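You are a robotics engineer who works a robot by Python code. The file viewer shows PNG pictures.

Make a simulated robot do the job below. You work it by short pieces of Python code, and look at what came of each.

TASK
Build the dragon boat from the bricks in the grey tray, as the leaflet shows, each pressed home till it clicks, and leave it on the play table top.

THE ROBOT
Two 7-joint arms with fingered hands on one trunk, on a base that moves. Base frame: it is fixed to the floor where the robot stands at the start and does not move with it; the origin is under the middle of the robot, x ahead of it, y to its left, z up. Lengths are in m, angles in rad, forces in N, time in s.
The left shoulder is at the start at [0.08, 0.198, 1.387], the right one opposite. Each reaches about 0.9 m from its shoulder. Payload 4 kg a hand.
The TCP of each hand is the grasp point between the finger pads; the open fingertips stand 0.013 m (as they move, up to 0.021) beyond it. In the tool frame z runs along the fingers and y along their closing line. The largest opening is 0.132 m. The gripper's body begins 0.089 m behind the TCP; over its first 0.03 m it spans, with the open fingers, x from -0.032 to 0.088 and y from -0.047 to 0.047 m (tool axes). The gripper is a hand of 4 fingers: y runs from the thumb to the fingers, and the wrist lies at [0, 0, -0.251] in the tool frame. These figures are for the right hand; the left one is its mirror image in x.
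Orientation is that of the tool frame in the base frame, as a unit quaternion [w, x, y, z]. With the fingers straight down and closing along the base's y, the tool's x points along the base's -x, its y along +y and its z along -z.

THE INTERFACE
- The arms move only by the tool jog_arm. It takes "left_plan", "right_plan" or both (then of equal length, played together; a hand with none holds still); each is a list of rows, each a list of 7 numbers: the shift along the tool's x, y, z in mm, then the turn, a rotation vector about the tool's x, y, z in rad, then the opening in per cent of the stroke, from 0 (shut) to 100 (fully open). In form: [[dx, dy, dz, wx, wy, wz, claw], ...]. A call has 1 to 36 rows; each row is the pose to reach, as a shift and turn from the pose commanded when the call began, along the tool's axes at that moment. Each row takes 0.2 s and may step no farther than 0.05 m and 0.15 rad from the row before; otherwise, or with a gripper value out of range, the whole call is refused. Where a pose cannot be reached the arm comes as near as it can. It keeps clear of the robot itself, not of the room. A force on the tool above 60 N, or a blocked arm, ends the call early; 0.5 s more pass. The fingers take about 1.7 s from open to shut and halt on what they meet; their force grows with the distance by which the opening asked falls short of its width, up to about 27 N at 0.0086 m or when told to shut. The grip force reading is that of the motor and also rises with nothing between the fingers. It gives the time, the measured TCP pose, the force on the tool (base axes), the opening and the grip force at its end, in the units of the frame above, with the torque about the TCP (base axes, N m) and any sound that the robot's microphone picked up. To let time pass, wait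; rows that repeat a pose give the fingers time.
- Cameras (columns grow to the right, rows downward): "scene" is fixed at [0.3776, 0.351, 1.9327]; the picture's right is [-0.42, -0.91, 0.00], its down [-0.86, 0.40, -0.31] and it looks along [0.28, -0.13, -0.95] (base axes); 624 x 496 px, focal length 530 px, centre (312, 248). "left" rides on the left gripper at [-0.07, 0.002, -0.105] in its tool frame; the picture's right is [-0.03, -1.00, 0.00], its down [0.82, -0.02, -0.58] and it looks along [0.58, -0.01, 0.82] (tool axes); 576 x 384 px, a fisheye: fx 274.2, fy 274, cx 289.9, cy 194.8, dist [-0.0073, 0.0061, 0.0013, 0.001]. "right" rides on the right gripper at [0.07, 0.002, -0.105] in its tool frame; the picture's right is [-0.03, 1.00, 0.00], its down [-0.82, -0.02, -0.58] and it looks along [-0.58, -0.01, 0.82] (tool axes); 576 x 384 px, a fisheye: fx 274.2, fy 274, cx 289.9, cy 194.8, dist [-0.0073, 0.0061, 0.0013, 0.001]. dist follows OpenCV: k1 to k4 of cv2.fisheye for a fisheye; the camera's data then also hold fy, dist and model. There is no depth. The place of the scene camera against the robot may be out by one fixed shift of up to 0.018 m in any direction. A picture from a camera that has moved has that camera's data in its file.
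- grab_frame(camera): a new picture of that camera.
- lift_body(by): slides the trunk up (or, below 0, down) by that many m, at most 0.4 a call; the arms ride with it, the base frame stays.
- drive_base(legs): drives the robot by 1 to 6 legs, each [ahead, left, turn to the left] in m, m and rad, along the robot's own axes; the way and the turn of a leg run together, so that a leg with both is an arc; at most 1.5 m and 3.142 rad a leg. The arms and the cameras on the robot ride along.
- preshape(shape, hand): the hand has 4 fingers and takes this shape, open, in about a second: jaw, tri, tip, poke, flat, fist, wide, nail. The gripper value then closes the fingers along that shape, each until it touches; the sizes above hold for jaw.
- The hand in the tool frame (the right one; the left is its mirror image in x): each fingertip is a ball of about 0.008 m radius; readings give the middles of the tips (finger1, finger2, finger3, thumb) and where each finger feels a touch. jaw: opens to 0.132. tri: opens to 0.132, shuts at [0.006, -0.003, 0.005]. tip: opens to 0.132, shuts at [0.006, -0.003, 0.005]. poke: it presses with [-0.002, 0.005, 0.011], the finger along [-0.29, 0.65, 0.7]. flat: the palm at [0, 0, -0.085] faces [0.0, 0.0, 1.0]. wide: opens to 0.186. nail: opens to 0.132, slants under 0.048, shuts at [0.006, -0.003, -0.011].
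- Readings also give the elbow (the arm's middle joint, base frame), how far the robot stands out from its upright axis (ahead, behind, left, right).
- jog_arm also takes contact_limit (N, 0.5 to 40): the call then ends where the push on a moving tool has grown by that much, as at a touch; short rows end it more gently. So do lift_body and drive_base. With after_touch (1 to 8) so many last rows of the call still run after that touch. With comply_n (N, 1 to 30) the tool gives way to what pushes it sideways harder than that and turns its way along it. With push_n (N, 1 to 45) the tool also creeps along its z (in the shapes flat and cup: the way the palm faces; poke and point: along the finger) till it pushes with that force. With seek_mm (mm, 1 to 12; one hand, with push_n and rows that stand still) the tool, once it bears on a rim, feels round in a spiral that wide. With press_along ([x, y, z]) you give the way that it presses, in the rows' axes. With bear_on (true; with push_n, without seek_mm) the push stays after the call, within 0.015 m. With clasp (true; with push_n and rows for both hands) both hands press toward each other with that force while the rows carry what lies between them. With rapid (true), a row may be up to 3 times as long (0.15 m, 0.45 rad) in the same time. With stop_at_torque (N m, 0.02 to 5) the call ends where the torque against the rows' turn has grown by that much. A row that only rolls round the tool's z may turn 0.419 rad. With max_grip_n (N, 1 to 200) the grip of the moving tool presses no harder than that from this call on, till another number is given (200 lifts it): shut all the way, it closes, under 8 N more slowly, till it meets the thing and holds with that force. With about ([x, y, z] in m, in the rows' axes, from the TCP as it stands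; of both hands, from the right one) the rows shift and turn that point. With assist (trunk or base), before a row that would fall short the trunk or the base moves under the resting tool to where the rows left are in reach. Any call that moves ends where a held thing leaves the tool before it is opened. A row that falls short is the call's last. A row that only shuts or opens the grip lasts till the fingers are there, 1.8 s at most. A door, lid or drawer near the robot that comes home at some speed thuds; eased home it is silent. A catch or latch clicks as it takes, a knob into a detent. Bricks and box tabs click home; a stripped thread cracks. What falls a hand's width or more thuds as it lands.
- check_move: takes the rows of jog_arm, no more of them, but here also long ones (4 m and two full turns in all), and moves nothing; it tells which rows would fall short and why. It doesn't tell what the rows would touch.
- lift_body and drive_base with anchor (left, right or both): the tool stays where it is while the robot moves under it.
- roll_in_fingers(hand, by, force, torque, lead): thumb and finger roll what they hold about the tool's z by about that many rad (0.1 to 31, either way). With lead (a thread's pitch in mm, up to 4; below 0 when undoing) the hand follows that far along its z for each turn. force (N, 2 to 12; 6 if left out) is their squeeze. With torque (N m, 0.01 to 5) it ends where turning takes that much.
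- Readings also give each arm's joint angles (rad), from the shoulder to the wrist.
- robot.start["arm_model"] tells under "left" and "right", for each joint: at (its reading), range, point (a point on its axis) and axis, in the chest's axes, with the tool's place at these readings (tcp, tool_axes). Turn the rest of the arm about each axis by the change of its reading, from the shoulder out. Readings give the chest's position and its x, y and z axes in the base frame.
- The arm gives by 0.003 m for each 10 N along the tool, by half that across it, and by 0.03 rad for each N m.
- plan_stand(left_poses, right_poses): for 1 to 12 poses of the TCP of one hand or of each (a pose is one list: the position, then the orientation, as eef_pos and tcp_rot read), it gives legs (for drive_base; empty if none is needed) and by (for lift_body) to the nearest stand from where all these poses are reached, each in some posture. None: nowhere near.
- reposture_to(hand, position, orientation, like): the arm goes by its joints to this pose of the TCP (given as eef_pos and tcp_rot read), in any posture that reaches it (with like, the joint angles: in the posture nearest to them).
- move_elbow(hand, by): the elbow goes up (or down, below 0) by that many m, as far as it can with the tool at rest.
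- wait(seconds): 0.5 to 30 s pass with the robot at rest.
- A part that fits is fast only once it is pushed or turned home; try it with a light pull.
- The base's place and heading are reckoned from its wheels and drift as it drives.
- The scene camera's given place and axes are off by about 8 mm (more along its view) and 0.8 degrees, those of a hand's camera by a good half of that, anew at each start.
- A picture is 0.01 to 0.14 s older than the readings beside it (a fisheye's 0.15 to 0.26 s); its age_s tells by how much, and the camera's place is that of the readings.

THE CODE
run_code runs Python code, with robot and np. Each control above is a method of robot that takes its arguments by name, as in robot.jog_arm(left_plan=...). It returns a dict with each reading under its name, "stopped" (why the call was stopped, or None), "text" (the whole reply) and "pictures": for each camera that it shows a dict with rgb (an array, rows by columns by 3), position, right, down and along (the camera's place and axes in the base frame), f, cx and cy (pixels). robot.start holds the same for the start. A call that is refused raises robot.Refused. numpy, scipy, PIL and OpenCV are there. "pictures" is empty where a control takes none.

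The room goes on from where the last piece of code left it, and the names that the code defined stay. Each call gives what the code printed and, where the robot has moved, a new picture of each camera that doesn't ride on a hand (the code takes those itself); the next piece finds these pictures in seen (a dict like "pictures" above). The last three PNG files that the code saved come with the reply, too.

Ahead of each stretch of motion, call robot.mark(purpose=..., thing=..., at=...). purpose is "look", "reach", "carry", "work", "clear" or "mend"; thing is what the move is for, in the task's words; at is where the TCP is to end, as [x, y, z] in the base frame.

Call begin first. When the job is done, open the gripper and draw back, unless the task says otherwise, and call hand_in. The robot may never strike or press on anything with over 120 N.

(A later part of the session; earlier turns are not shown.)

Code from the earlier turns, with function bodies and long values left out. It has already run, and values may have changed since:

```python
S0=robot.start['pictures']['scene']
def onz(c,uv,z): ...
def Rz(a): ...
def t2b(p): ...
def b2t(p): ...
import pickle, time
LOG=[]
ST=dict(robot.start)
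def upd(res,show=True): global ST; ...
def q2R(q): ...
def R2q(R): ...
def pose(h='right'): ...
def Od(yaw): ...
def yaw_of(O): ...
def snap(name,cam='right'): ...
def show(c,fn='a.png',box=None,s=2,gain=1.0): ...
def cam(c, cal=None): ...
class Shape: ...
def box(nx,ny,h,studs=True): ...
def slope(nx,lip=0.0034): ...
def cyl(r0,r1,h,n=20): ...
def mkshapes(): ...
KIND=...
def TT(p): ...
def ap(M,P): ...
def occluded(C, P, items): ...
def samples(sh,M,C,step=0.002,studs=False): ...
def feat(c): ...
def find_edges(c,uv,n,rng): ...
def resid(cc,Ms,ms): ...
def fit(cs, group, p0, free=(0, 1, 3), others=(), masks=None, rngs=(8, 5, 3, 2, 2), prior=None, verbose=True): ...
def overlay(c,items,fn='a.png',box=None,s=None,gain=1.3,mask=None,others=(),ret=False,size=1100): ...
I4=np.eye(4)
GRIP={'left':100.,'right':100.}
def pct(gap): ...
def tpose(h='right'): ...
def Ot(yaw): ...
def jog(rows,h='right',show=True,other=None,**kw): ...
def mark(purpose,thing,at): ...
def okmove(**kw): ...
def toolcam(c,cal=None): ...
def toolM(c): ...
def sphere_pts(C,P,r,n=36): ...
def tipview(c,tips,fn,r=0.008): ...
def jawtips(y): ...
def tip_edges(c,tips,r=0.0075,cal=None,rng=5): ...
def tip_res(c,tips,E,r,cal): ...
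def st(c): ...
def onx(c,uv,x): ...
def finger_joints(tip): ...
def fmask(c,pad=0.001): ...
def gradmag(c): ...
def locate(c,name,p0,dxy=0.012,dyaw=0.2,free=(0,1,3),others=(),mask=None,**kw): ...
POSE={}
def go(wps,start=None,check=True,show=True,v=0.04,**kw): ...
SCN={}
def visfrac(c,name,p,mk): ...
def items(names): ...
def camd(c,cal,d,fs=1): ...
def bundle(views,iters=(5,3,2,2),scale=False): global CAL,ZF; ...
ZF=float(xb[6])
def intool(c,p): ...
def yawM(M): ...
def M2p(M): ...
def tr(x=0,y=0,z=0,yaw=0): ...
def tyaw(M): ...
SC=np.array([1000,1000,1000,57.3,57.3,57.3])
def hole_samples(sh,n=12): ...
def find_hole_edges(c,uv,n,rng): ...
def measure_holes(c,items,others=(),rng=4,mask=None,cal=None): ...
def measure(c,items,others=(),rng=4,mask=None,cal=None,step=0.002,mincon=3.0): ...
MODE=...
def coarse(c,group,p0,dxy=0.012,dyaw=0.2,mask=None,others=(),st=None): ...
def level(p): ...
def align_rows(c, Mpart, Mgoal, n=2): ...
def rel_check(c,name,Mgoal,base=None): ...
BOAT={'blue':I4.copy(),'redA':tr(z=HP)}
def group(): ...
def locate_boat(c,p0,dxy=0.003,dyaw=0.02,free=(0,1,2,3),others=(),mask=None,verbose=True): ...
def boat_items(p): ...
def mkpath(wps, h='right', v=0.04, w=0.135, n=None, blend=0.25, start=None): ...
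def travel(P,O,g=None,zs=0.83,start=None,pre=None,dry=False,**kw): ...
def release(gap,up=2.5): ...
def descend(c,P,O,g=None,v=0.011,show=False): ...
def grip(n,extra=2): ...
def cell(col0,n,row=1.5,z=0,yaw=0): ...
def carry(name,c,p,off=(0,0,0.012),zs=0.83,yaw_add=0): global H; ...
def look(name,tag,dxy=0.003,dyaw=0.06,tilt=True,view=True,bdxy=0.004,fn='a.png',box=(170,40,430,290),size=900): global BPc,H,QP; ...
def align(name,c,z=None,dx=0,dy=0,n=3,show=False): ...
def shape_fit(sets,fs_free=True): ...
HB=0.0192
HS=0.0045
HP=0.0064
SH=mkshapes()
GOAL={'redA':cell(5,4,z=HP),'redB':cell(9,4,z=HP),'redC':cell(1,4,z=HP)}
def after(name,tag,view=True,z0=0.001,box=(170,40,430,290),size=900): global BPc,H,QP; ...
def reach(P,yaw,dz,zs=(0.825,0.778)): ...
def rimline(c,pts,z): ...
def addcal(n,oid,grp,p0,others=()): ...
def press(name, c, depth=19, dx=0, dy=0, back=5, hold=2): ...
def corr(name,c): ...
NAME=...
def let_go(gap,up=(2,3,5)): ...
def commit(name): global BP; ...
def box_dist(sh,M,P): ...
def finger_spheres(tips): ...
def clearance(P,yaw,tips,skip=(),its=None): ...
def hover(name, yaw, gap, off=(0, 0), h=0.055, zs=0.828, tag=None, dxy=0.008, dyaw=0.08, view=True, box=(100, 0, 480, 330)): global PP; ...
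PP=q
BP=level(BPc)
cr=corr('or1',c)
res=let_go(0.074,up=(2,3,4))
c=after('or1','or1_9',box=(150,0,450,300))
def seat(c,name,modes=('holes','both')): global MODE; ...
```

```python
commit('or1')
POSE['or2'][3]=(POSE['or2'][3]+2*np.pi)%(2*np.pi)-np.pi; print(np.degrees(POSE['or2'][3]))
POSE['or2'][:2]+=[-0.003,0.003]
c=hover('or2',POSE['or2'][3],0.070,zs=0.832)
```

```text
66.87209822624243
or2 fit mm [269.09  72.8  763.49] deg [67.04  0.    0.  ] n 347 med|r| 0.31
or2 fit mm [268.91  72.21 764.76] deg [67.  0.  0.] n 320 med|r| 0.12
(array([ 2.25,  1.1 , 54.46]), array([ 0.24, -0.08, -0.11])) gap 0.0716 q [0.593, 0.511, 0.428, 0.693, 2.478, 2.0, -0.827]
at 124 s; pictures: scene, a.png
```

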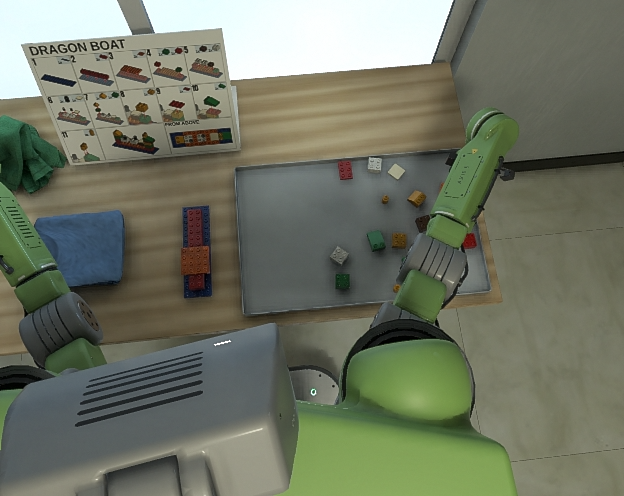

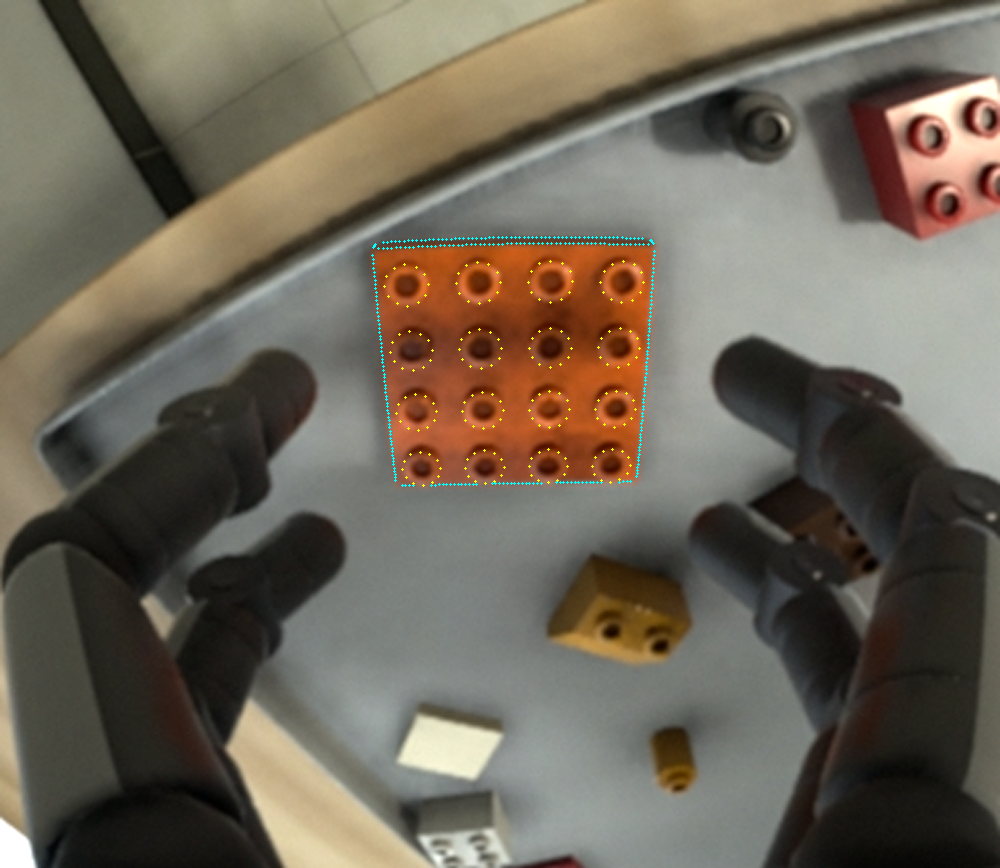

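```python
s_=1000/380
print(rimline(c,[(100+300/s_,270/s_),(100+450/s_,186/s_),(100+700/s_,80/s_)],0.78),rimline(c,[(100+300/s_,288/s_),(100+560/s_,147/s_)],ZF))
for k in('red22','blackB','yslope','tile','coneA'): POSE[k]=locate(c,k,POSE[k],0.007,0 if KIND[k]=='rnd' else 0.12,free=(0,1) if KIND[k]=='rnd' else (0,1,3))
print(clearance(ap(TT(PP),[0.002,0,0.0143]),PP[3],jawtips(0.0435),['or2']))
def grip_flat(name,c,off=0.0,n=7,push=7):
    global PP
    descend(c,ap(TT(PP),[off,0,0.017]),Ot(PP[3]))
    c=snap(name+'_1'); PP=locate(c,name,PP,0.003,0.02,free=(0,1,2,3)); t,_=intool(c,PP); print(t,_,ST['right_force'])
    g=GRIP['right']
    jog([[(t[0]-off*1000)*0.7,t[1],max(0,t[2]-14.3)+1.0,0,0,0,g]]*4,push_n=push)
    c=snap(name+'_2'); PP=locate(c,name,PP,0.003,0.02,free=(0,1,2,3)); print(intool(c,PP))
    jog([[0,0,0,0,0,0,0]]*4,max_grip_n=n)
    time.sleep(0.2); c=snap(name+'_3'); PP=locate(c,name,PP,0.003,0.06,free=(0,1,2,3)); print(intool(c,PP))
    return c
c=grip_flat('or2',c,0.002)
overlay(c,[(SH['44'],TT(PP))],'a.png',gain=1.4,box=(150,60,450,280),size=900)
```

```text
[[0.2994 0.0269 0.78  ]
 [0.2625 0.0249 0.78  ]
 [0.2071 0.0231 0.78  ]] [[0.3079 0.033  0.7635]
 [0.2384 0.0284 0.7635]]
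red22 fit mm [153.57  54.68 763.49] deg [-87.38   0.     0.  ] n 157 med|r| 0.14
blackB fit mm [198.54  35.93 763.49] deg [-47.21   0.     0.  ] n 52 med|r| 0.26
yslope fit mm [273.18 158.55 763.49] deg [43.69  0.    0.  ] n 128 med|r| 0.25
tile fit mm [349.74 197.48 763.49] deg [-133.51    0.      0.  ] n 99 med|r| 0.25
coneA fit mm [275.21 235.54 763.49] deg [-82.79   0.     0.  ] n 48 med|r| 0.52
[('wall', np.float64(7.5)), ('brown', np.float64(19.3))]
or2 fit mm [269.17  70.83 760.86] deg [66.97  0.    0.  ] n 328 med|r| 0.17
[ 3.52 -0.04 19.75] [-0.09  0.08  0.42] [0.4, -0.9, 0.7]
clock: 126.5 | right_force: [0.7, -0.6, 5.6] | right_mean force: [-0.09, 0.66, 10.31] | right_moment: [0.09, 0.02, 0.03] | right_finger_gap: 0.0711 | right_finger_force: 0.1 | right_fingertips: [[0.0183, 0.0437, 0.0046], [-0.0181, 0.0438, 0.0053], [-0.0179, -0.0424, 0.0053], [0.0184, -0.0429, 0.0049]] | right joints allow a turn about the tool's z of: [3.665, -2.269] | stops so far: 1
   tcp(table) [0.2689 0.0719 0.7778] yaw 67.28 zaxis [ 0.0018  0.0008 -1.    ] q [0.599, 0.578, 0.293, 0.637, 2.571, 1.822, -0.75]
or2 fit mm [269.26  71.16 763.44] deg [66.92  0.    0.  ] n 330 med|r| 0.15
(array([ 2.77,  1.11, 14.49]), array([0.  , 0.09, 0.47]))
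clock: 128.1 | right_force: [-1.1, 1.4, 9.4] | right_mean force: [-0.07, 0.4, 8.5] | right_moment: [0.09, 0.08, -0.02] | right_finger_gap: 0.0456 | right_finger_force: 6.9 | right_fingertips: [[0.0185, 0.0329, 0.0049], [-0.0184, 0.0317, 0.0053], [-0.0183, -0.0317, 0.0048], [0.018, -0.0279, 0.0044]] | right_touch: [[0.0195, 0.0318, 0.0116], [-0.0159, 0.0315, 0.0113], [-0.0203, -0.0307, 0.0121], [0.0159, -0.0302, 0.0121]] | right joints allow a turn about the tool's z of: [3.665, -2.269] | stops so far: 1
   tcp(table) [0.2687 0.0717 0.7797] yaw 67.17 zaxis [ 0.0043 -0.0047 -1.    ] q [0.599, 0.572, 0.297, 0.644, 2.571, 1.822, -0.749]
or2 fit mm [268.75  70.71 763.06] deg [66.9  0.   0. ] n 226 med|r| 0.2
(array([ 1.87,  1.02, 16.16]), array([-0.25, -0.01,  0.43]))
at 128 s; pictures: scene, a.png
```

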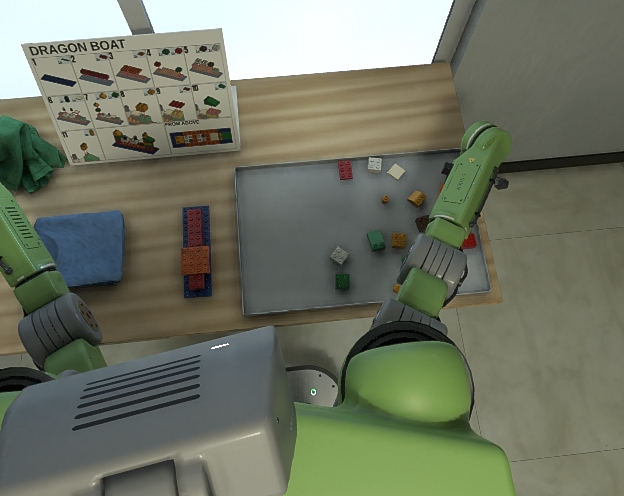

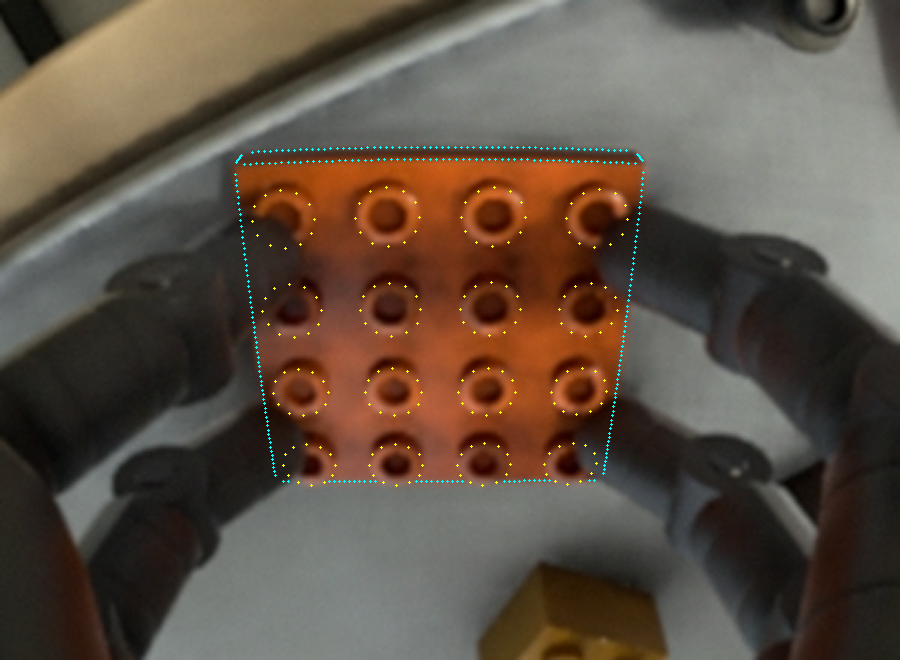

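```python
def lift_check(name,zs=(2,4,7,11,15),dz=0.008):
    global PP
    mark('carry',NAME[name],(TT(BP)@GOAL[name])[:3,3]+[0,0,0.018])
    Hh=np.linalg.inv(toolM(c))@TT(PP)
    jog([[0,0,-z,0,0,0,0] for z in zs])
    time.sleep(0.2); cc=snap(name+'_4'); q=M2p(toolM(cc)@Hh@tr(z=-0.001))
    q=locate(cc,name,q,0.003,0.06,free=(0,1,2,3)); q=locate(cc,name,q,0,free=(0,1,2,3,4,5)); t,r=intool(cc,q); print(t,r); PP=q
    return cc,t,r
c,t,r_=lift_check('or2')
if t[2]<19.0 and np.abs(r_[:2]).max()<4:
    res=carry('or2',c,PP,off=(0.004,0,0.013),zs=0.83)
    time.sleep(0.2); c=look('or2','or2_6',box=(150,0,450,300),bdxy=0.007)
else: overlay(c,[(SH['44'],TT(PP))],'a.png',gain=1.4,box=(150,60,450,280),size=900)
```

```text
clock: 129.4 | right_force: [-0.3, 0.3, 0.3] | right_moment: [-0.02, 0.03, -0.01] | right_finger_gap: 0.0456 | right_finger_force: 7.1 | right_fingertips: [[0.0173, 0.0325, 0.005], [-0.0184, 0.0317, 0.0053], [-0.0183, -0.0317, 0.0048], [0.0175, -0.0289, 0.0052]] | right_touch: [[0.0211, 0.031, 0.0132], [-0.0155, 0.0319, 0.0127], [-0.0198, -0.0316, 0.0136], [0.0191, -0.0313, 0.0128]] | right joints allow a turn about the tool's z of: [3.84, -2.269] | stops so far: 1
   tcp(table) [0.2672 0.0725 0.7894] yaw 67.17 zaxis [ 0.0035 -0.0028 -1.    ] q [0.6, 0.534, 0.346, 0.675, 2.543, 1.881, -0.778]
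or2 fit mm [267.87  71.89 773.18] deg [67.27  0.04  0.09] n 207 med|r| 0.15
or2 fit mm [267.95  71.89 773.15] deg [67.11 -0.13 -0.54] n 209 med|r| 0.1
[ 1.96  0.5  16.46] [ 0.39 -0.1   0.28]
target yaw 0.5
clock: 134.2 | right_force: [0.3, -1.0, 0.1] | right_moment: [0.03, 0.03, -0.01] | right_finger_gap: 0.0455 | right_finger_force: 6.9 | right_fingertips: [[0.0173, 0.0325, 0.005], [-0.0184, 0.0317, 0.0053], [-0.0183, -0.0317, 0.0048], [0.0175, -0.0289, 0.0052]] | right_touch: [[0.0207, 0.0315, 0.0139], [-0.0156, 0.0321, 0.0137], [-0.0186, -0.032, 0.014], [0.0185, -0.0316, 0.0132]] | right joints allow a turn about the tool's z of: [1.396, -4.538] | stops so far: 1
   tcp(table) [0.2309 0.6898 0.8152] yaw 0.37 zaxis [ 0.0003  0.002  -1.    ] q [-0.627, 0.504, 0.227, 0.991, 2.41, 2.126, 1.484]
or2 fit mm [230.17 689.67 799.57] deg [ 0.5  -0.19 -0.5 ] n 207 med|r| 0.14
boat fit mm [192.2  689.08 761.02] deg [0.28 0.   0.  ] n 339 med|r| 0.16
   off goal [ 6.33  0.41 12.95  0.22 -0.19 -0.5 ] in tool (array([ 1.55,  0.44, 16.8 ]), array([ 0.27, -0.45,  0.09]))
at 134 s; pictures: scene, a.png
```

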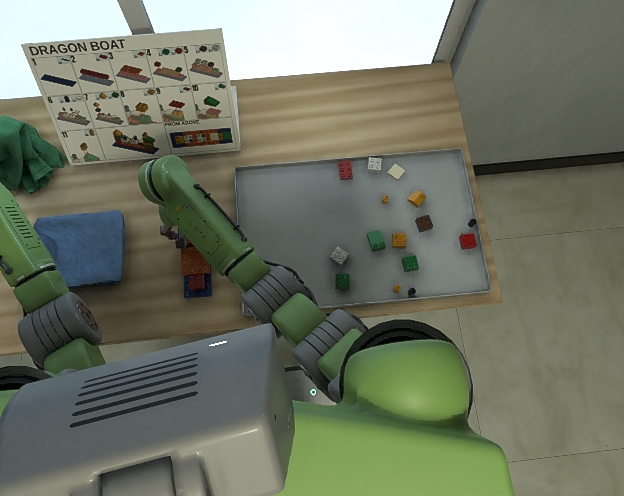

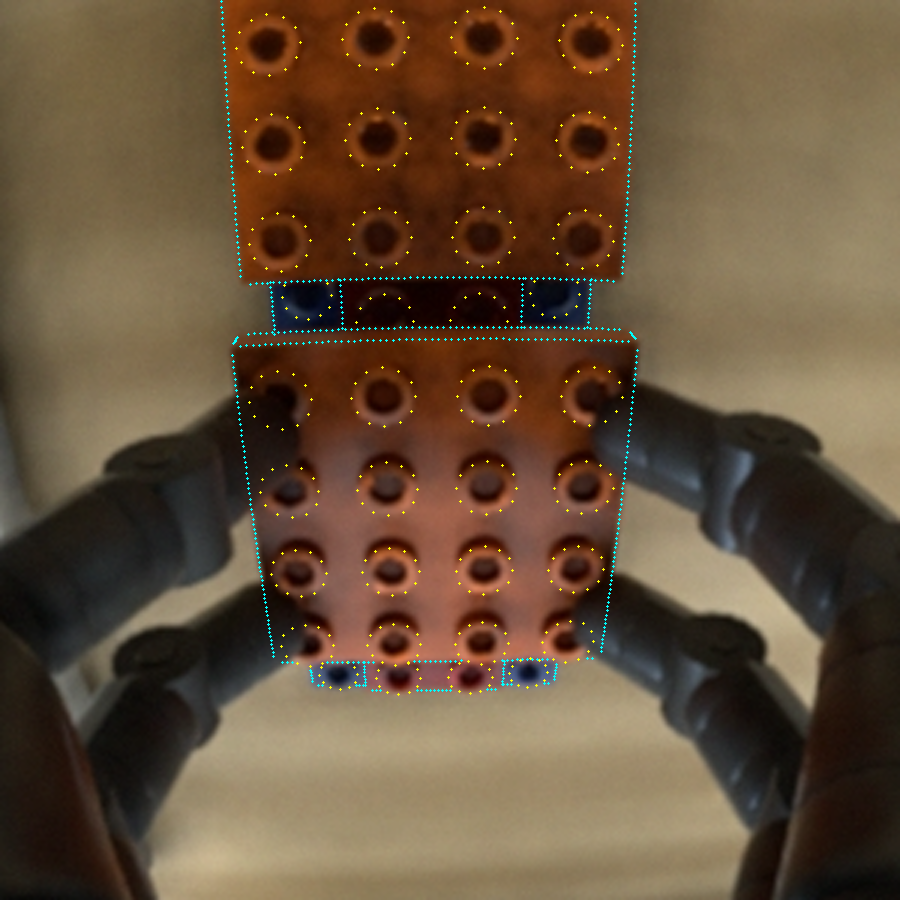

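```python
BP=level(BPc); BP[2]=0.7595
res=align('or2',c,z=HS+0.0005,dx=0.0004,n=3)
time.sleep(0.2); c=look('or2','or2_7',view=False,dxy=0.0015,bdxy=0.004)
cr=corr('or2',c); print(cr)
off=M2p(np.linalg.inv(TT(BPc)@GOAL['or2'])@TT(QP))*SC
if np.hypot(cr['dx'],cr['dy'])<1.5 and off[0]>-0.2:
    print(press('or2',c,off[2]+16,back=off[2]+2,**cr))
    time.sleep(0.2); c=after('or2','or2_8',box=(150,0,450,300))
```

```text
or2 fit mm [223.57 688.9  790.78] deg [-0.17 -0.19 -0.47] n 225 med|r| 0.15
boat fit mm [190.48 690.84 759.37] deg [0.12 0.   0.  ] n 322 med|r| 0.14
   off goal [ 1.44 -2.    5.81 -0.29 -0.19 -0.47] in tool (array([ 1.46,  0.44, 16.89]), array([ 0.22, -0.51,  0.1 ]))
{'dx': 1.4470337524274703, 'dy': 1.9986156825170474}
at 135 s; pictures: scene
```

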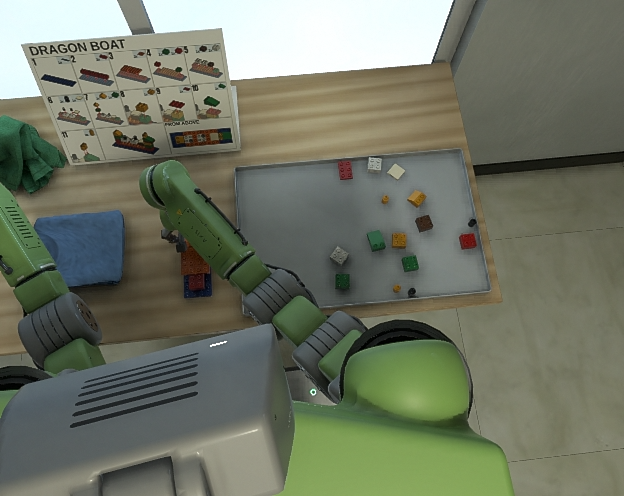

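```python
def offgoal(name): return M2p(np.linalg.inv(TT(BPc)@GOAL[name])@TT(QP))*SC
def seat_and_press(name,c,extra=16,dx=0.0,dy=0.0,tol=0.9,z=None,xlim=(-9,9),tilt=True,box=(150,0,450,300),tries=3,back=2):
    global BP
    z=HS+0.0006 if z is None else z
    for i in range(tries):
        BP=level(BPc); BP[2]=0.7595
        o=offgoal(name); align(name,c,z=z,dx=dx,dy=dy,n=3 if o[2]>9 else 2)
        time.sleep(0.2); c=look(name,f'{name}_a{i}',view=False,dxy=0.0015,dyaw=0.02,bdxy=0.004,tilt=tilt)
        o=offgoal(name)
        if np.hypot(o[0]-dx*1000,o[1]-dy*1000)<tol and xlim[0]<o[0]<xlim[1]: break
    else:
        print('not aligned'); overlay(c,boat_items(BPc)+[(SH[KIND[name]],TT(QP))],'a.png',gain=1.6,box=box,size=900); return c,None
    cr=corr(name,c); clk=press(name,c,o[2]+extra,back=o[2]+back,**cr); print('CLICK' if clk else 'no click heard')
    time.sleep(0.2); c=after(name,name+'_p',box=box); return c,clk
c,clk=seat_and_press('or2',c,16,dx=0.0003,xlim=(-0.2,1.2))
```

```text
or2 fit mm [222.79 693.3  789.48] deg [ 0.42  0.   -0.54] n 201 med|r| 0.12
boat fit mm [190.85 694.16 759.47] deg [0.72 0.   0.  ] n 332 med|r| 0.15
   off goal [ 0.29 -1.27  4.42 -0.3  -0.01 -0.54] in tool (array([ 1.5 ,  0.45, 16.85]), array([ 0.1 , -0.6 ,  0.08]))
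or2 fit mm [223.3  693.67 789.07] deg [ 0.4  -0.01 -0.5 ] n 203 med|r| 0.12
boat fit mm [191.4  691.82 759.79] deg [0.13 0.   0.  ] n 342 med|r| 0.14
   off goal [ 0.26  1.77  3.68  0.27 -0.01 -0.5 ] in tool (array([ 1.45,  0.46, 16.92]), array([ 0.  , -0.6 ,  0.08]))
or2 fit mm [223.65 692.55 790.87] deg [ 0.42 -0.1  -0.57] n 226 med|r| 0.16
boat fit mm [191.85 691.38 760.45] deg [0.2 0.  0. ] n 344 med|r| 0.13
   off goal [ 0.17  1.06  4.82  0.22 -0.1  -0.57] in tool (array([ 1.4 ,  0.44, 16.97]), array([ 0.16, -0.63,  0.12]))
not aligned
at 137 s; pictures: scene, a.png
```

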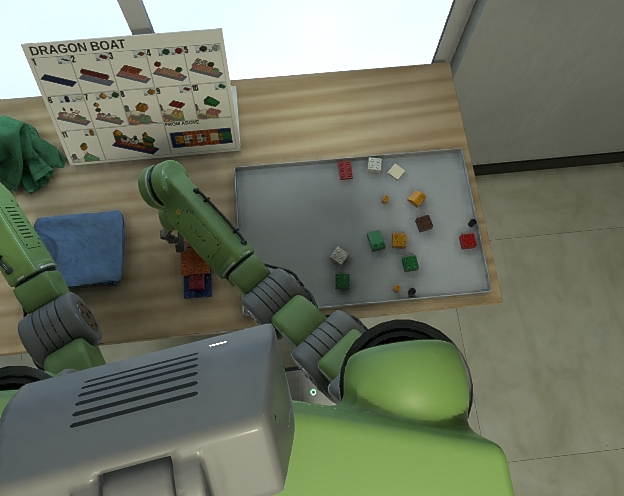

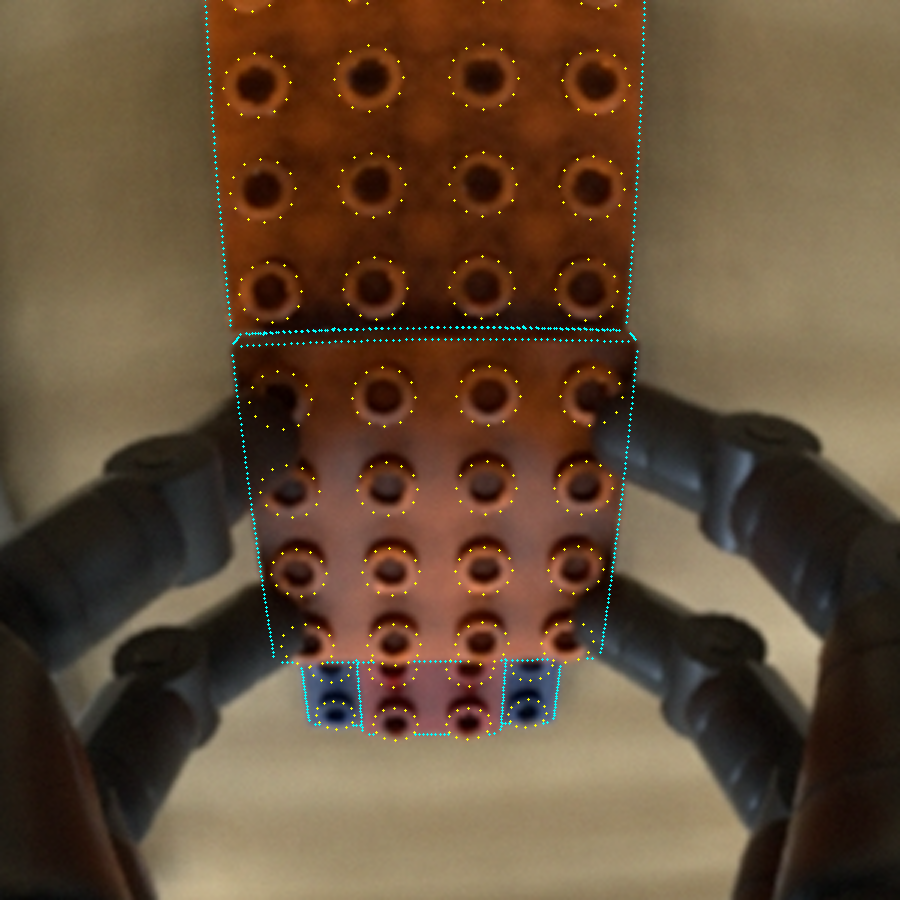

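```python
o=offgoal('or2'); cr=corr('or2',c); cr['dy']*=0.8
clk=press('or2',c,o[2]+16,back=o[2]+2,**cr); print(clk)
time.sleep(0.2); c=after('or2','or2_p',box=(150,0,450,300))
```

```text
clock: 138.8 | right_force: [-0.3, -0.4, 2.7] | right_moment: [0.09, -0.07, -0.02] | right_finger_gap: 0.0463 | right_finger_force: 6.5 | right_fingertips: [[0.0173, 0.0325, 0.005], [-0.0187, 0.0309, 0.0048], [-0.0183, -0.0317, 0.0048], [0.0175, -0.0289, 0.0052]] | right_touch: [[0.0203, 0.0324, 0.0123], [-0.0167, 0.0308, 0.013], [-0.0191, -0.0318, 0.013], [0.0191, -0.0311, 0.0117]] | right joints allow a turn about the tool's z of: [1.396, -4.538] | heard: click | stops so far: 1
   tcp(table) [0.225  0.69   0.8024] yaw 0.26 zaxis [-0.0016  0.0023 -1.    ] q [-0.635, 0.494, 0.206, 0.993, 2.436, 2.084, 1.517]
True
boat fit mm [190.52 689.38 759.76] deg [0.26 0.   0.  ] n 374 med|r| 0.16
   off goal [ 0.27  0.01 -0.56  0.12 -0.07 -0.65] in tool (array([ 1.7 ,  0.19, 16.37]), array([ 0.23, -0.67,  0.07])) score 110
at 139 s; pictures: scene, a.png
```

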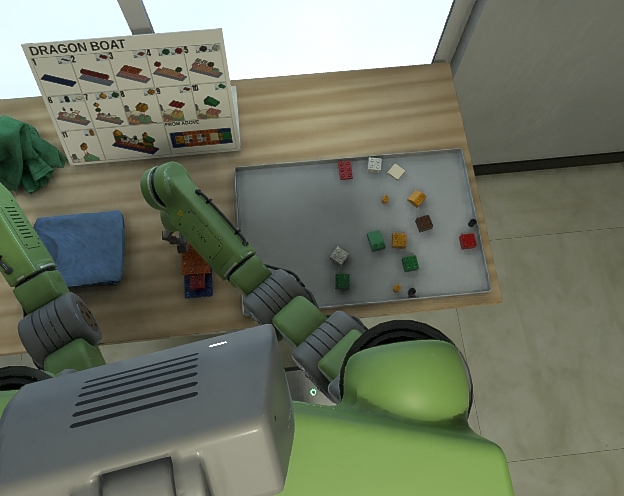

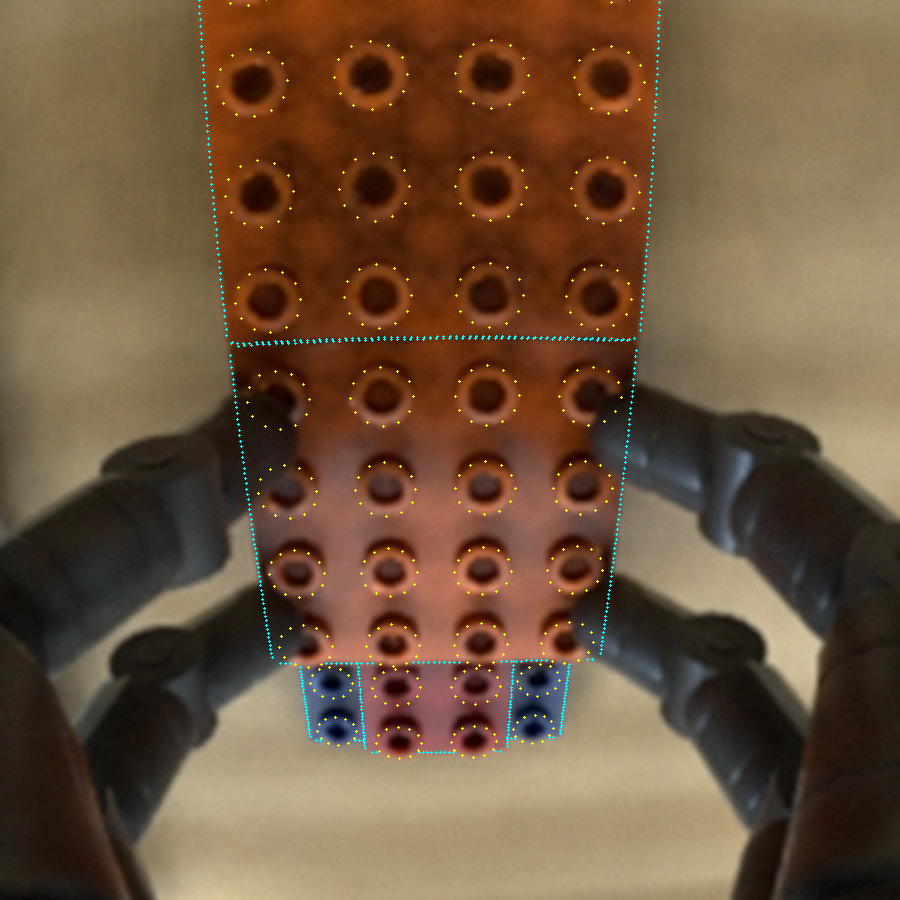

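```python
LAST='or2'; res=let_go(0.074,up=(1,2,3)); time.sleep(0.3)
c=after('or2','or2_9',view=False); seat(c,'or2'); commit('or2')
for k in('or1','or2'):
    G=[(SH['44'],I4)]; MODE='holes'
    q=fit(c,G,M2p(TT(BPc)@GOAL[k]),free=(0,1,2,3),rngs=(2,2),masks=fmask(c)); MODE='both'
L0=HP+HB; L1=L0+HP
GOAL.update({'greenB':cell(11,2,z=L0),'red22':cell(1,2,z=L0),'whiteA':cell(3,2,z=L1),'whiteB':cell(6,2,z=L1),'brown':cell(9,2,z=L1),
 'blackA':cell(4,1,row=1,z=L1+HB),'blackB':cell(7,1,row=2,z=L1+HB),'tile':cell(9,2,z=L1+HB),'greenA':cell(1,2,z=L0+HB),'yslope':cell(1,2,z=L0+2*HB),
 'gold':cell(11,2,z=L0+HB),'red23':cell(11,3,z=L0+2*HB),'gslope':cell(11,3,z=L0+2*HB+HP),'coneA':cell(11,1,row=1,z=L0+3*HB+HP),'coneB':cell(11,1,row=2,z=L0+3*HB+HP)})
def pair_clear(name,yaw,pair,zb=0.0205,half=0.028,dx=0.0):
    # pair=+1: near pair (tool +x) grips, -1: far pair
    P=POSE[name][:3]+Rz(yaw)@[0.018*pair+dx,0,0]+[0,0,zb]; res=[]
    for yf in(half,(half+0.006)/2,0.006):
        tips=[(0.018*pair,half,0.005),(0.018*pair,-half,0.005),(-0.018*pair,yf,0.005),(-0.018*pair,-yf,0.005)]
        res+=clearance(P,yaw,tips,[name])
    return [(k,float(v)) for k,v in sorted(res,key=lambda a:a[1])[:1]]
def options(name,n=4,**kw):
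    for j in range(n):
        yw=(POSE[name][3]+j*2*np.pi/n+np.pi)%(2*np.pi)-np.pi
        print(name,round(np.degrees(yw)),'near',pair_clear(name,yw,1,**kw),'far',pair_clear(name,yw,-1,**kw))
for k in('greenB','greenA','red22'): options(k)
s=snap('sc1','scene'); show(s,'a.png',box=(300,140,500,310),s=5)
```

```text
boat fit mm [190.4  689.51 760.05] deg [0.55 0.   0.  ] n 374 med|r| 0.16
   off goal [ 0.11  0.03 -0.32  0.16 -0.13 -0.32] in tool (array([ 1.91,  0.06, 18.97]), array([ 0.15, -0.41, -0.2 ])) score 169
holes boat [190.43 689.39 760.07   0.57  -0.22   0.01] part off [ 0.07  0.01 -0.4   0.13 -0.05 -0.08]
both boat [190.37 689.45 760.1    0.56  -0.15   0.05] part off [ 0.12  0.02 -0.33  0.15  0.01 -0.37]
fit mm [158.79 689.21 785.74] deg [0.48 0.   0.  ] n 144 med|r| 0.2
fit mm [222.11 689.85 785.3 ] deg [0.77 0.   0.  ] n 192 med|r| 0.09
greenB -85 near [('gold', 0.6)] far [('gold', 0.6)]
greenB 5 near [('gold', -2.9)] far [('coneB', -0.2)]
greenB 95 near [('gold', 0.6)] far [('gold', 0.6)]
greenB -175 near [('coneB', -0.2)] far [('gold', -2.9)]
greenA -15 near [('whiteA', -6.4)] far [('wall', 6.2)]
greenA 75 near [('whiteA', 4.5)] far [('whiteA', 4.8)]
greenA 165 near [('wall', 6.2)] far [('whiteA', -6.4)]
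greenA -105 near [('whiteA', 4.8)] far [('whiteA', 4.5)]
red22 -87 near [('wall', -8.0)] far [('blackB', 6.8)]
red22 3 near [('blackB', -8.1)] far [('wall', -5.9)]
red22 93 near [('blackB', 6.8)] far [('wall', -8.0)]
red22 -177 near [('wall', -5.9)] far [('blackB', -8.1)]
at 140 s; pictures: scene, a.png
```

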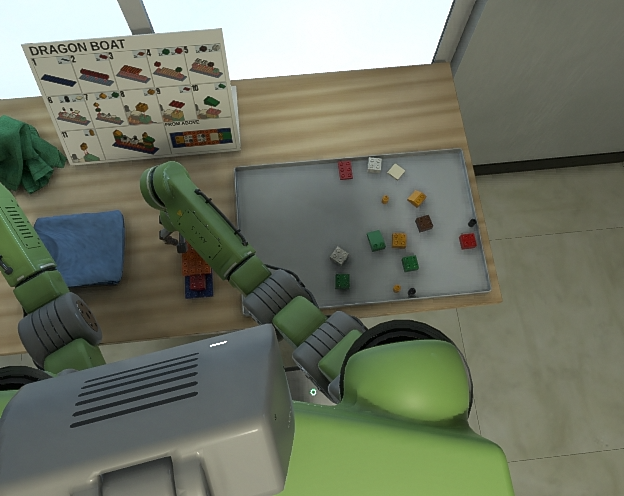

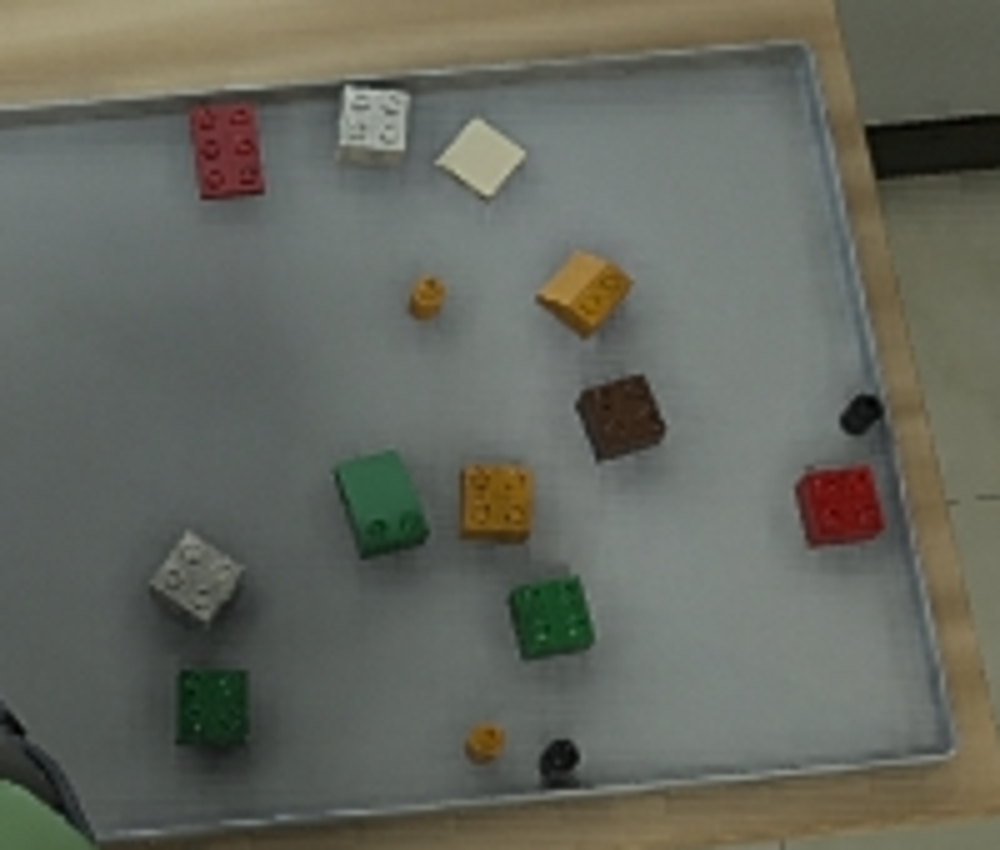

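```python
GOAL['greenA'],GOAL['greenB']=cell(11,2,z=L0),cell(1,2,z=L0+HB)
a=b2t(onz(S0,(300+213/5-0.5,140+706/5-0.5),ZF+0.0145)[0]); print(a,SCN['greenA'][:2])
POSE['greenA']=np.array([0.0856+a[0]-SCN['greenA'][0]-0.002,0.3444+a[1]-SCN['greenA'][1],ZF,np.radians(85),0,0]); print(POSE['greenA'])
c=hover('greenA',POSE['greenA'][3],0.039,off=(0.018,0),zs=0.832,dyaw=0.2)
POSE['whiteA']=locate(c,'whiteA',POSE['whiteA'],0.006,0.04); POSE['greenA']=PP.copy()
print(pair_clear('greenA',PP[3],1,half=0.0275))
```

```text
[0.0797 0.3585 0.778 ] [0.0817 0.3432]
[0.0816 0.3596 0.7635 1.4835 0.     0.    ]
greenA fit mm [ 84.84 360.82 763.49] deg [84.1  0.   0. ] n 136 med|r| 0.24
greenA fit mm [ 84.94 361.27 762.26] deg [84.24  0.    0.  ] n 136 med|r| 0.12
(array([18.87, -1.81, 55.47]), array([-0.05, -0.1 ,  0.66])) gap 0.0386 q [-0.017, -0.668, 0.897, 1.625, 2.269, 2.347, -0.742]
whiteA fit mm [145.86 362.07 763.49] deg [49.3  0.   0. ] n 88 med|r| 0.15
[('whiteA', -0.4)]
at 144 s; pictures: scene, a.png
```

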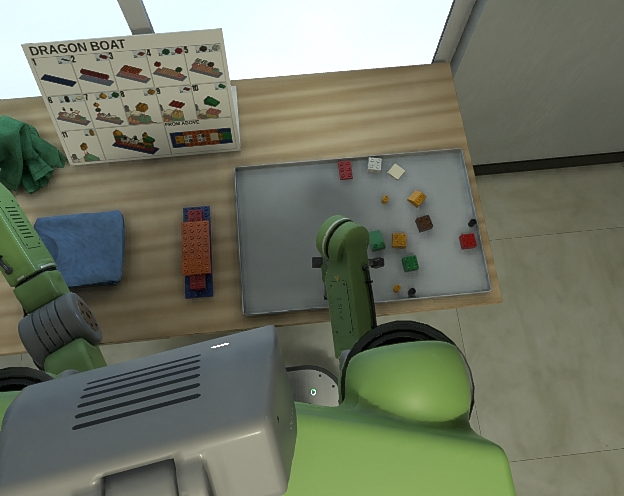

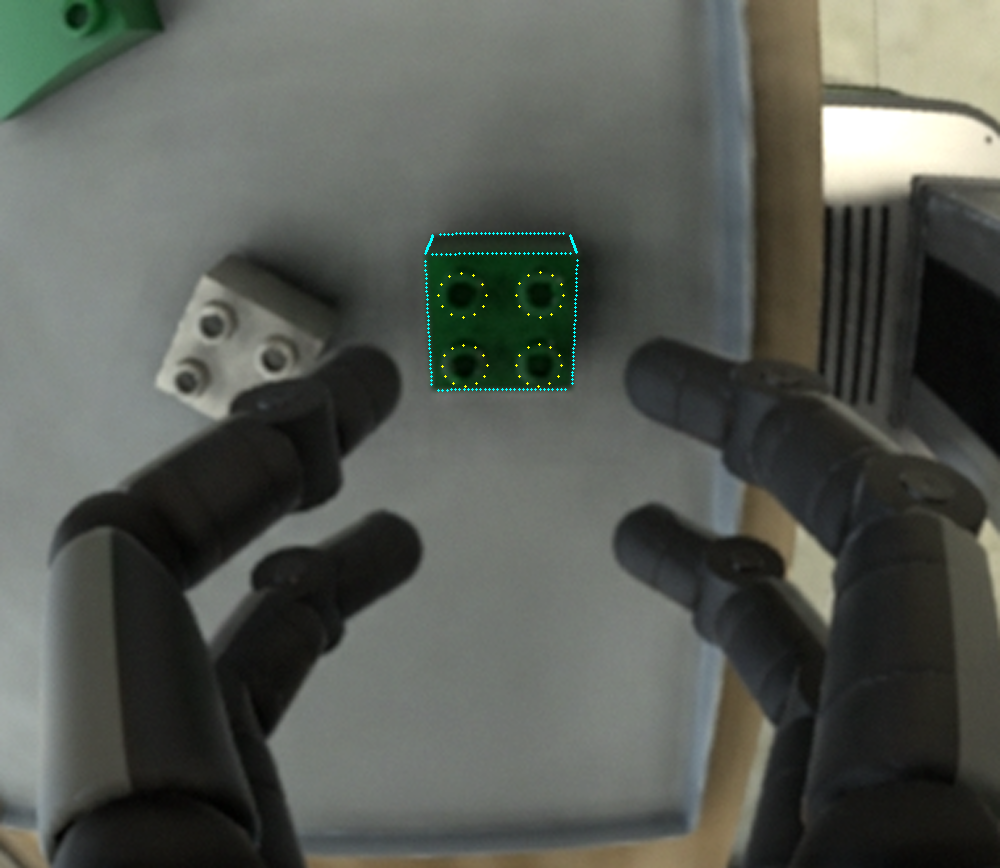

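```python
def pick(name,c,yaw,off,zb=0.021,gap=None,n=27,view=True,hold=4,tol=1.8):
    # off: TCP offset (along heading, to the left) from the part's middle
    global PP
    sh=SH[KIND[name]]; fr=(0,1,2) if sh.rnd else (0,1,2,3)
    descend(c,PP[:3]+Rz(yaw)@[off[0],off[1],0]+[0,0,zb],Ot(yaw),None if gap is None else pct(gap)); time.sleep(0.2)
    c=snap(name+'_1'); PP=locate(c,name,PP,0.004,0 if sh.rnd else 0.02,free=fr); t,r=intool(c,PP); print('open',t,r,ST['right_force'])
    d=np.array([t[0]-off[0]*1000,t[1]+off[1]*1000,t[2]-zb*1000]); g=GRIP['right']
    rows=[]
    if np.abs(d).max()>tol: d*=0.8; rows=[[*d,0,0,0,g]]*2; print('corrected by',d)
    else: d*=0
    jog(rows+[[*d,0,0,0,0]]*(1+hold),max_grip_n=n); time.sleep(0.2)
    c=snap(name+'_2'); PP=locate(c,name,PP,0.005,0 if sh.rnd else 0.1,free=fr); print('held',intool(c,PP))
    if view: overlay(c,[(sh,TT(PP))],'a.png',gain=1.6,box=(180,50,420,270),size=900)
    return c
c=pick('greenA',c,PP[3],(0.018,0.0012),gap=0.036)
```

```text
greenA fit mm [ 84.8  361.88 763.12] deg [84.43  0.    0.  ] n 129 med|r| 0.22
open [17.7  -0.53 20.8 ] [0.08 0.01 0.06] [0.3, 0.2, 0.1]
clock: 147.1 | right_force: [-0.1, 0.6, 0.3] | right_mean force: [-0.12, -0.17, 0.24] | right_moment: [0.0, 0.02, -0.03] | right_finger_gap: 0.0161 | right_finger_force: 7.7 | right_fingertips: [[0.0182, 0.0231, 0.0046], [-0.0176, 0.0054, 0.0043], [-0.0181, -0.0051, 0.0046], [0.0181, -0.0204, 0.0057]] | right_touch: [[0.0181, 0.0163, 0.0049], -, -, [0.0176, -0.0149, 0.0049]] | right joints allow a turn about the tool's z of: [3.665, -2.443] | stops so far: 1
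   tcp(table) [0.0847 0.3781 0.7847] yaw 84.42 zaxis [-0.0017 -0.0011 -1.    ] q [-0.012, -0.614, 0.785, 1.602, 2.354, 2.215, -0.651]
greenA fit mm [ 82.01 361.08 762.08] deg [84.17  0.    0.  ] n 121 med|r| 0.18
held (array([18.25,  1.13, 21.44]), array([-0.03, -0.1 ,  0.27]))
at 147 s; pictures: scene, a.png
```

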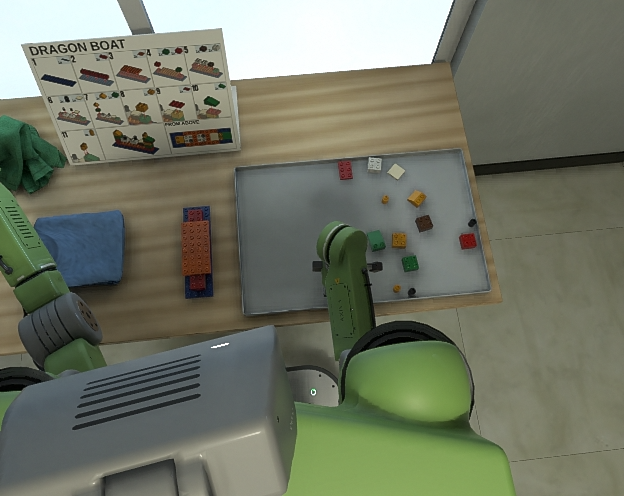

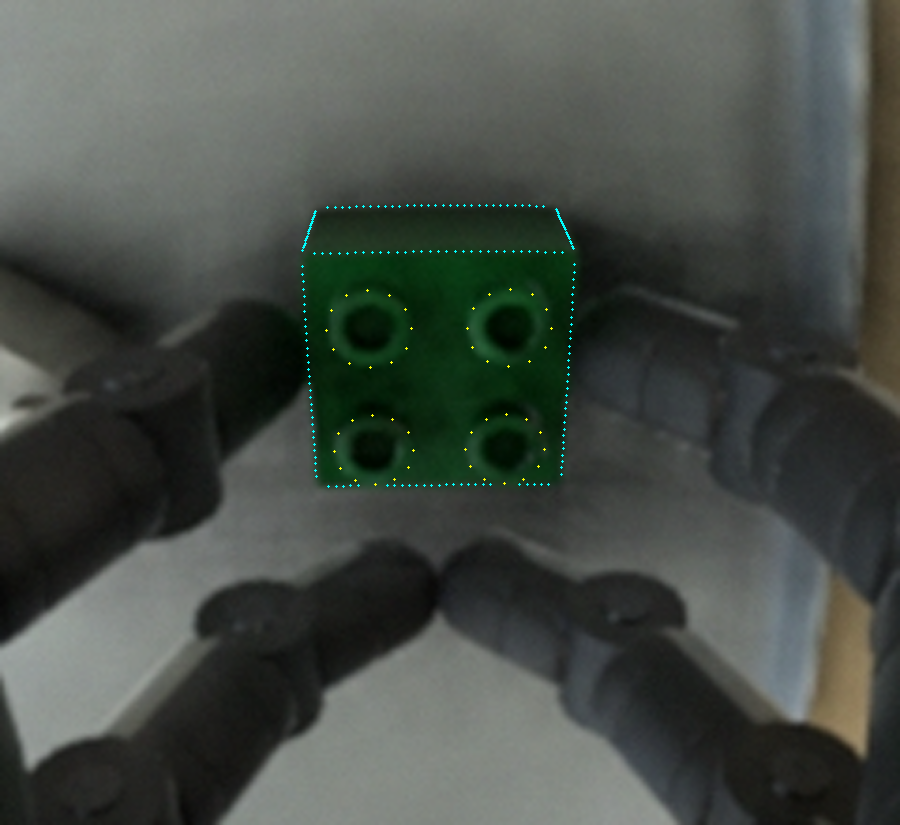

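```python
res=upd(robot.wait(seconds=0.6))
c=snap('greenA_3'); PP=locate(c,'greenA',PP,0.005,0.1,free=(0,1,2,3)); print('held',intool(c,PP))
overlay(c,[(SH['22'],TT(PP))],'a.png',gain=1.6,box=(180,50,420,270),size=700)
```

```text
clock: 147.7 | right_force: [-0.2, 0.1, -0.1] | right_mean force: [-0.54, 0.29, 0.41] | right_moment: [0.02, 0.02, 0.02] | right_finger_gap: 0.0156 | right_finger_force: 27.1 | right_fingertips: [[0.0172, 0.0219, 0.0042], [-0.0183, 0.005, 0.0049], [-0.0182, -0.0041, 0.0053], [0.0185, -0.019, 0.0044]] | right_touch: [[0.0178, 0.0177, 0.0043], -, -, [0.0183, -0.0137, 0.0046]] | stops so far: 1
   tcp(table) [0.0847 0.3781 0.7847] yaw 84.42 zaxis [-0.0017 -0.0011 -1.    ] q [-0.012, -0.614, 0.785, 1.602, 2.354, 2.215, -0.651]
greenA fit mm [ 81.68 361.13 762.92] deg [84.33  0.    0.  ] n 119 med|r| 0.17
held (array([18.23,  1.46, 20.6 ]), array([-0.02, -0.1 ,  0.11]))
at 148 s; pictures: scene, a.png
```

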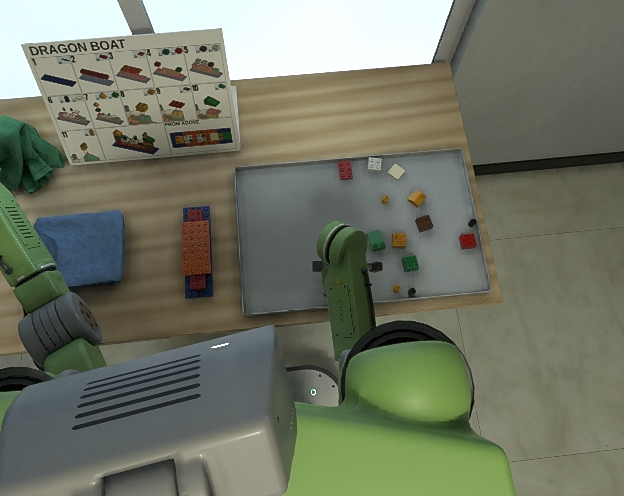

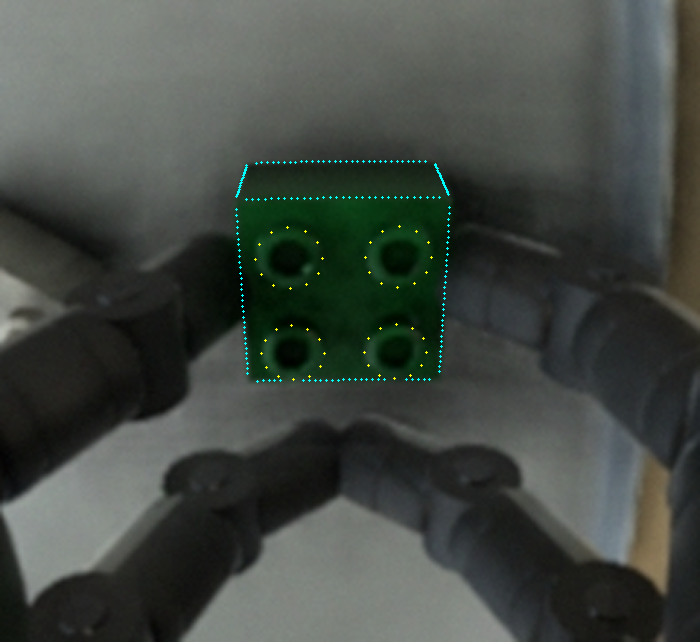

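```python
mark('carry',NAME['greenA'],(TT(BP)@GOAL['greenA'])[:3,3]+[0.018,0,0.02])
res=carry('greenA',c,PP,off=(0.003,0,0.012),zs=0.83)
time.sleep(0.2); c=look('greenA','greenA_4',box=(150,0,450,300),bdxy=0.007)
```

```text
target yaw 0.7
clock: 151.4 | right_force: [-0.4, 0.7, 0.2] | right_moment: [0.01, 0.0, -0.03] | right_finger_gap: 0.0157 | right_finger_force: 26.9 | right_fingertips: [[0.0172, 0.0219, 0.0042], [-0.0183, 0.005, 0.0049], [-0.0182, -0.0041, 0.0053], [0.0185, -0.019, 0.0044]] | right_touch: [[0.0178, 0.0167, 0.0036], -, -, [0.0184, -0.0136, 0.0058]] | right joints allow a turn about the tool's z of: [1.396, -4.538] | stops so far: 1
   tcp(table) [0.2899 0.6881 0.819 ] yaw 0.6 zaxis [ 0.0023  0.0017 -1.    ] q [-0.564, 0.789, 0.061, 0.731, 2.522, 1.915, 1.529]
greenA fit mm [271.44 690.44 797.45] deg [ 0.92 -0.32  0.03] n 117 med|r| 0.13
boat fit mm [190.65 689.   758.85] deg [0.74 0.   0.  ] n 267 med|r| 0.16
   off goal [ 1.7   0.41 13.    0.18 -0.32  0.03] in tool (array([18.53,  1.63, 19.94]), array([ 0.53,  0.24, -0.07]))
at 151 s; pictures: scene, a.png
```

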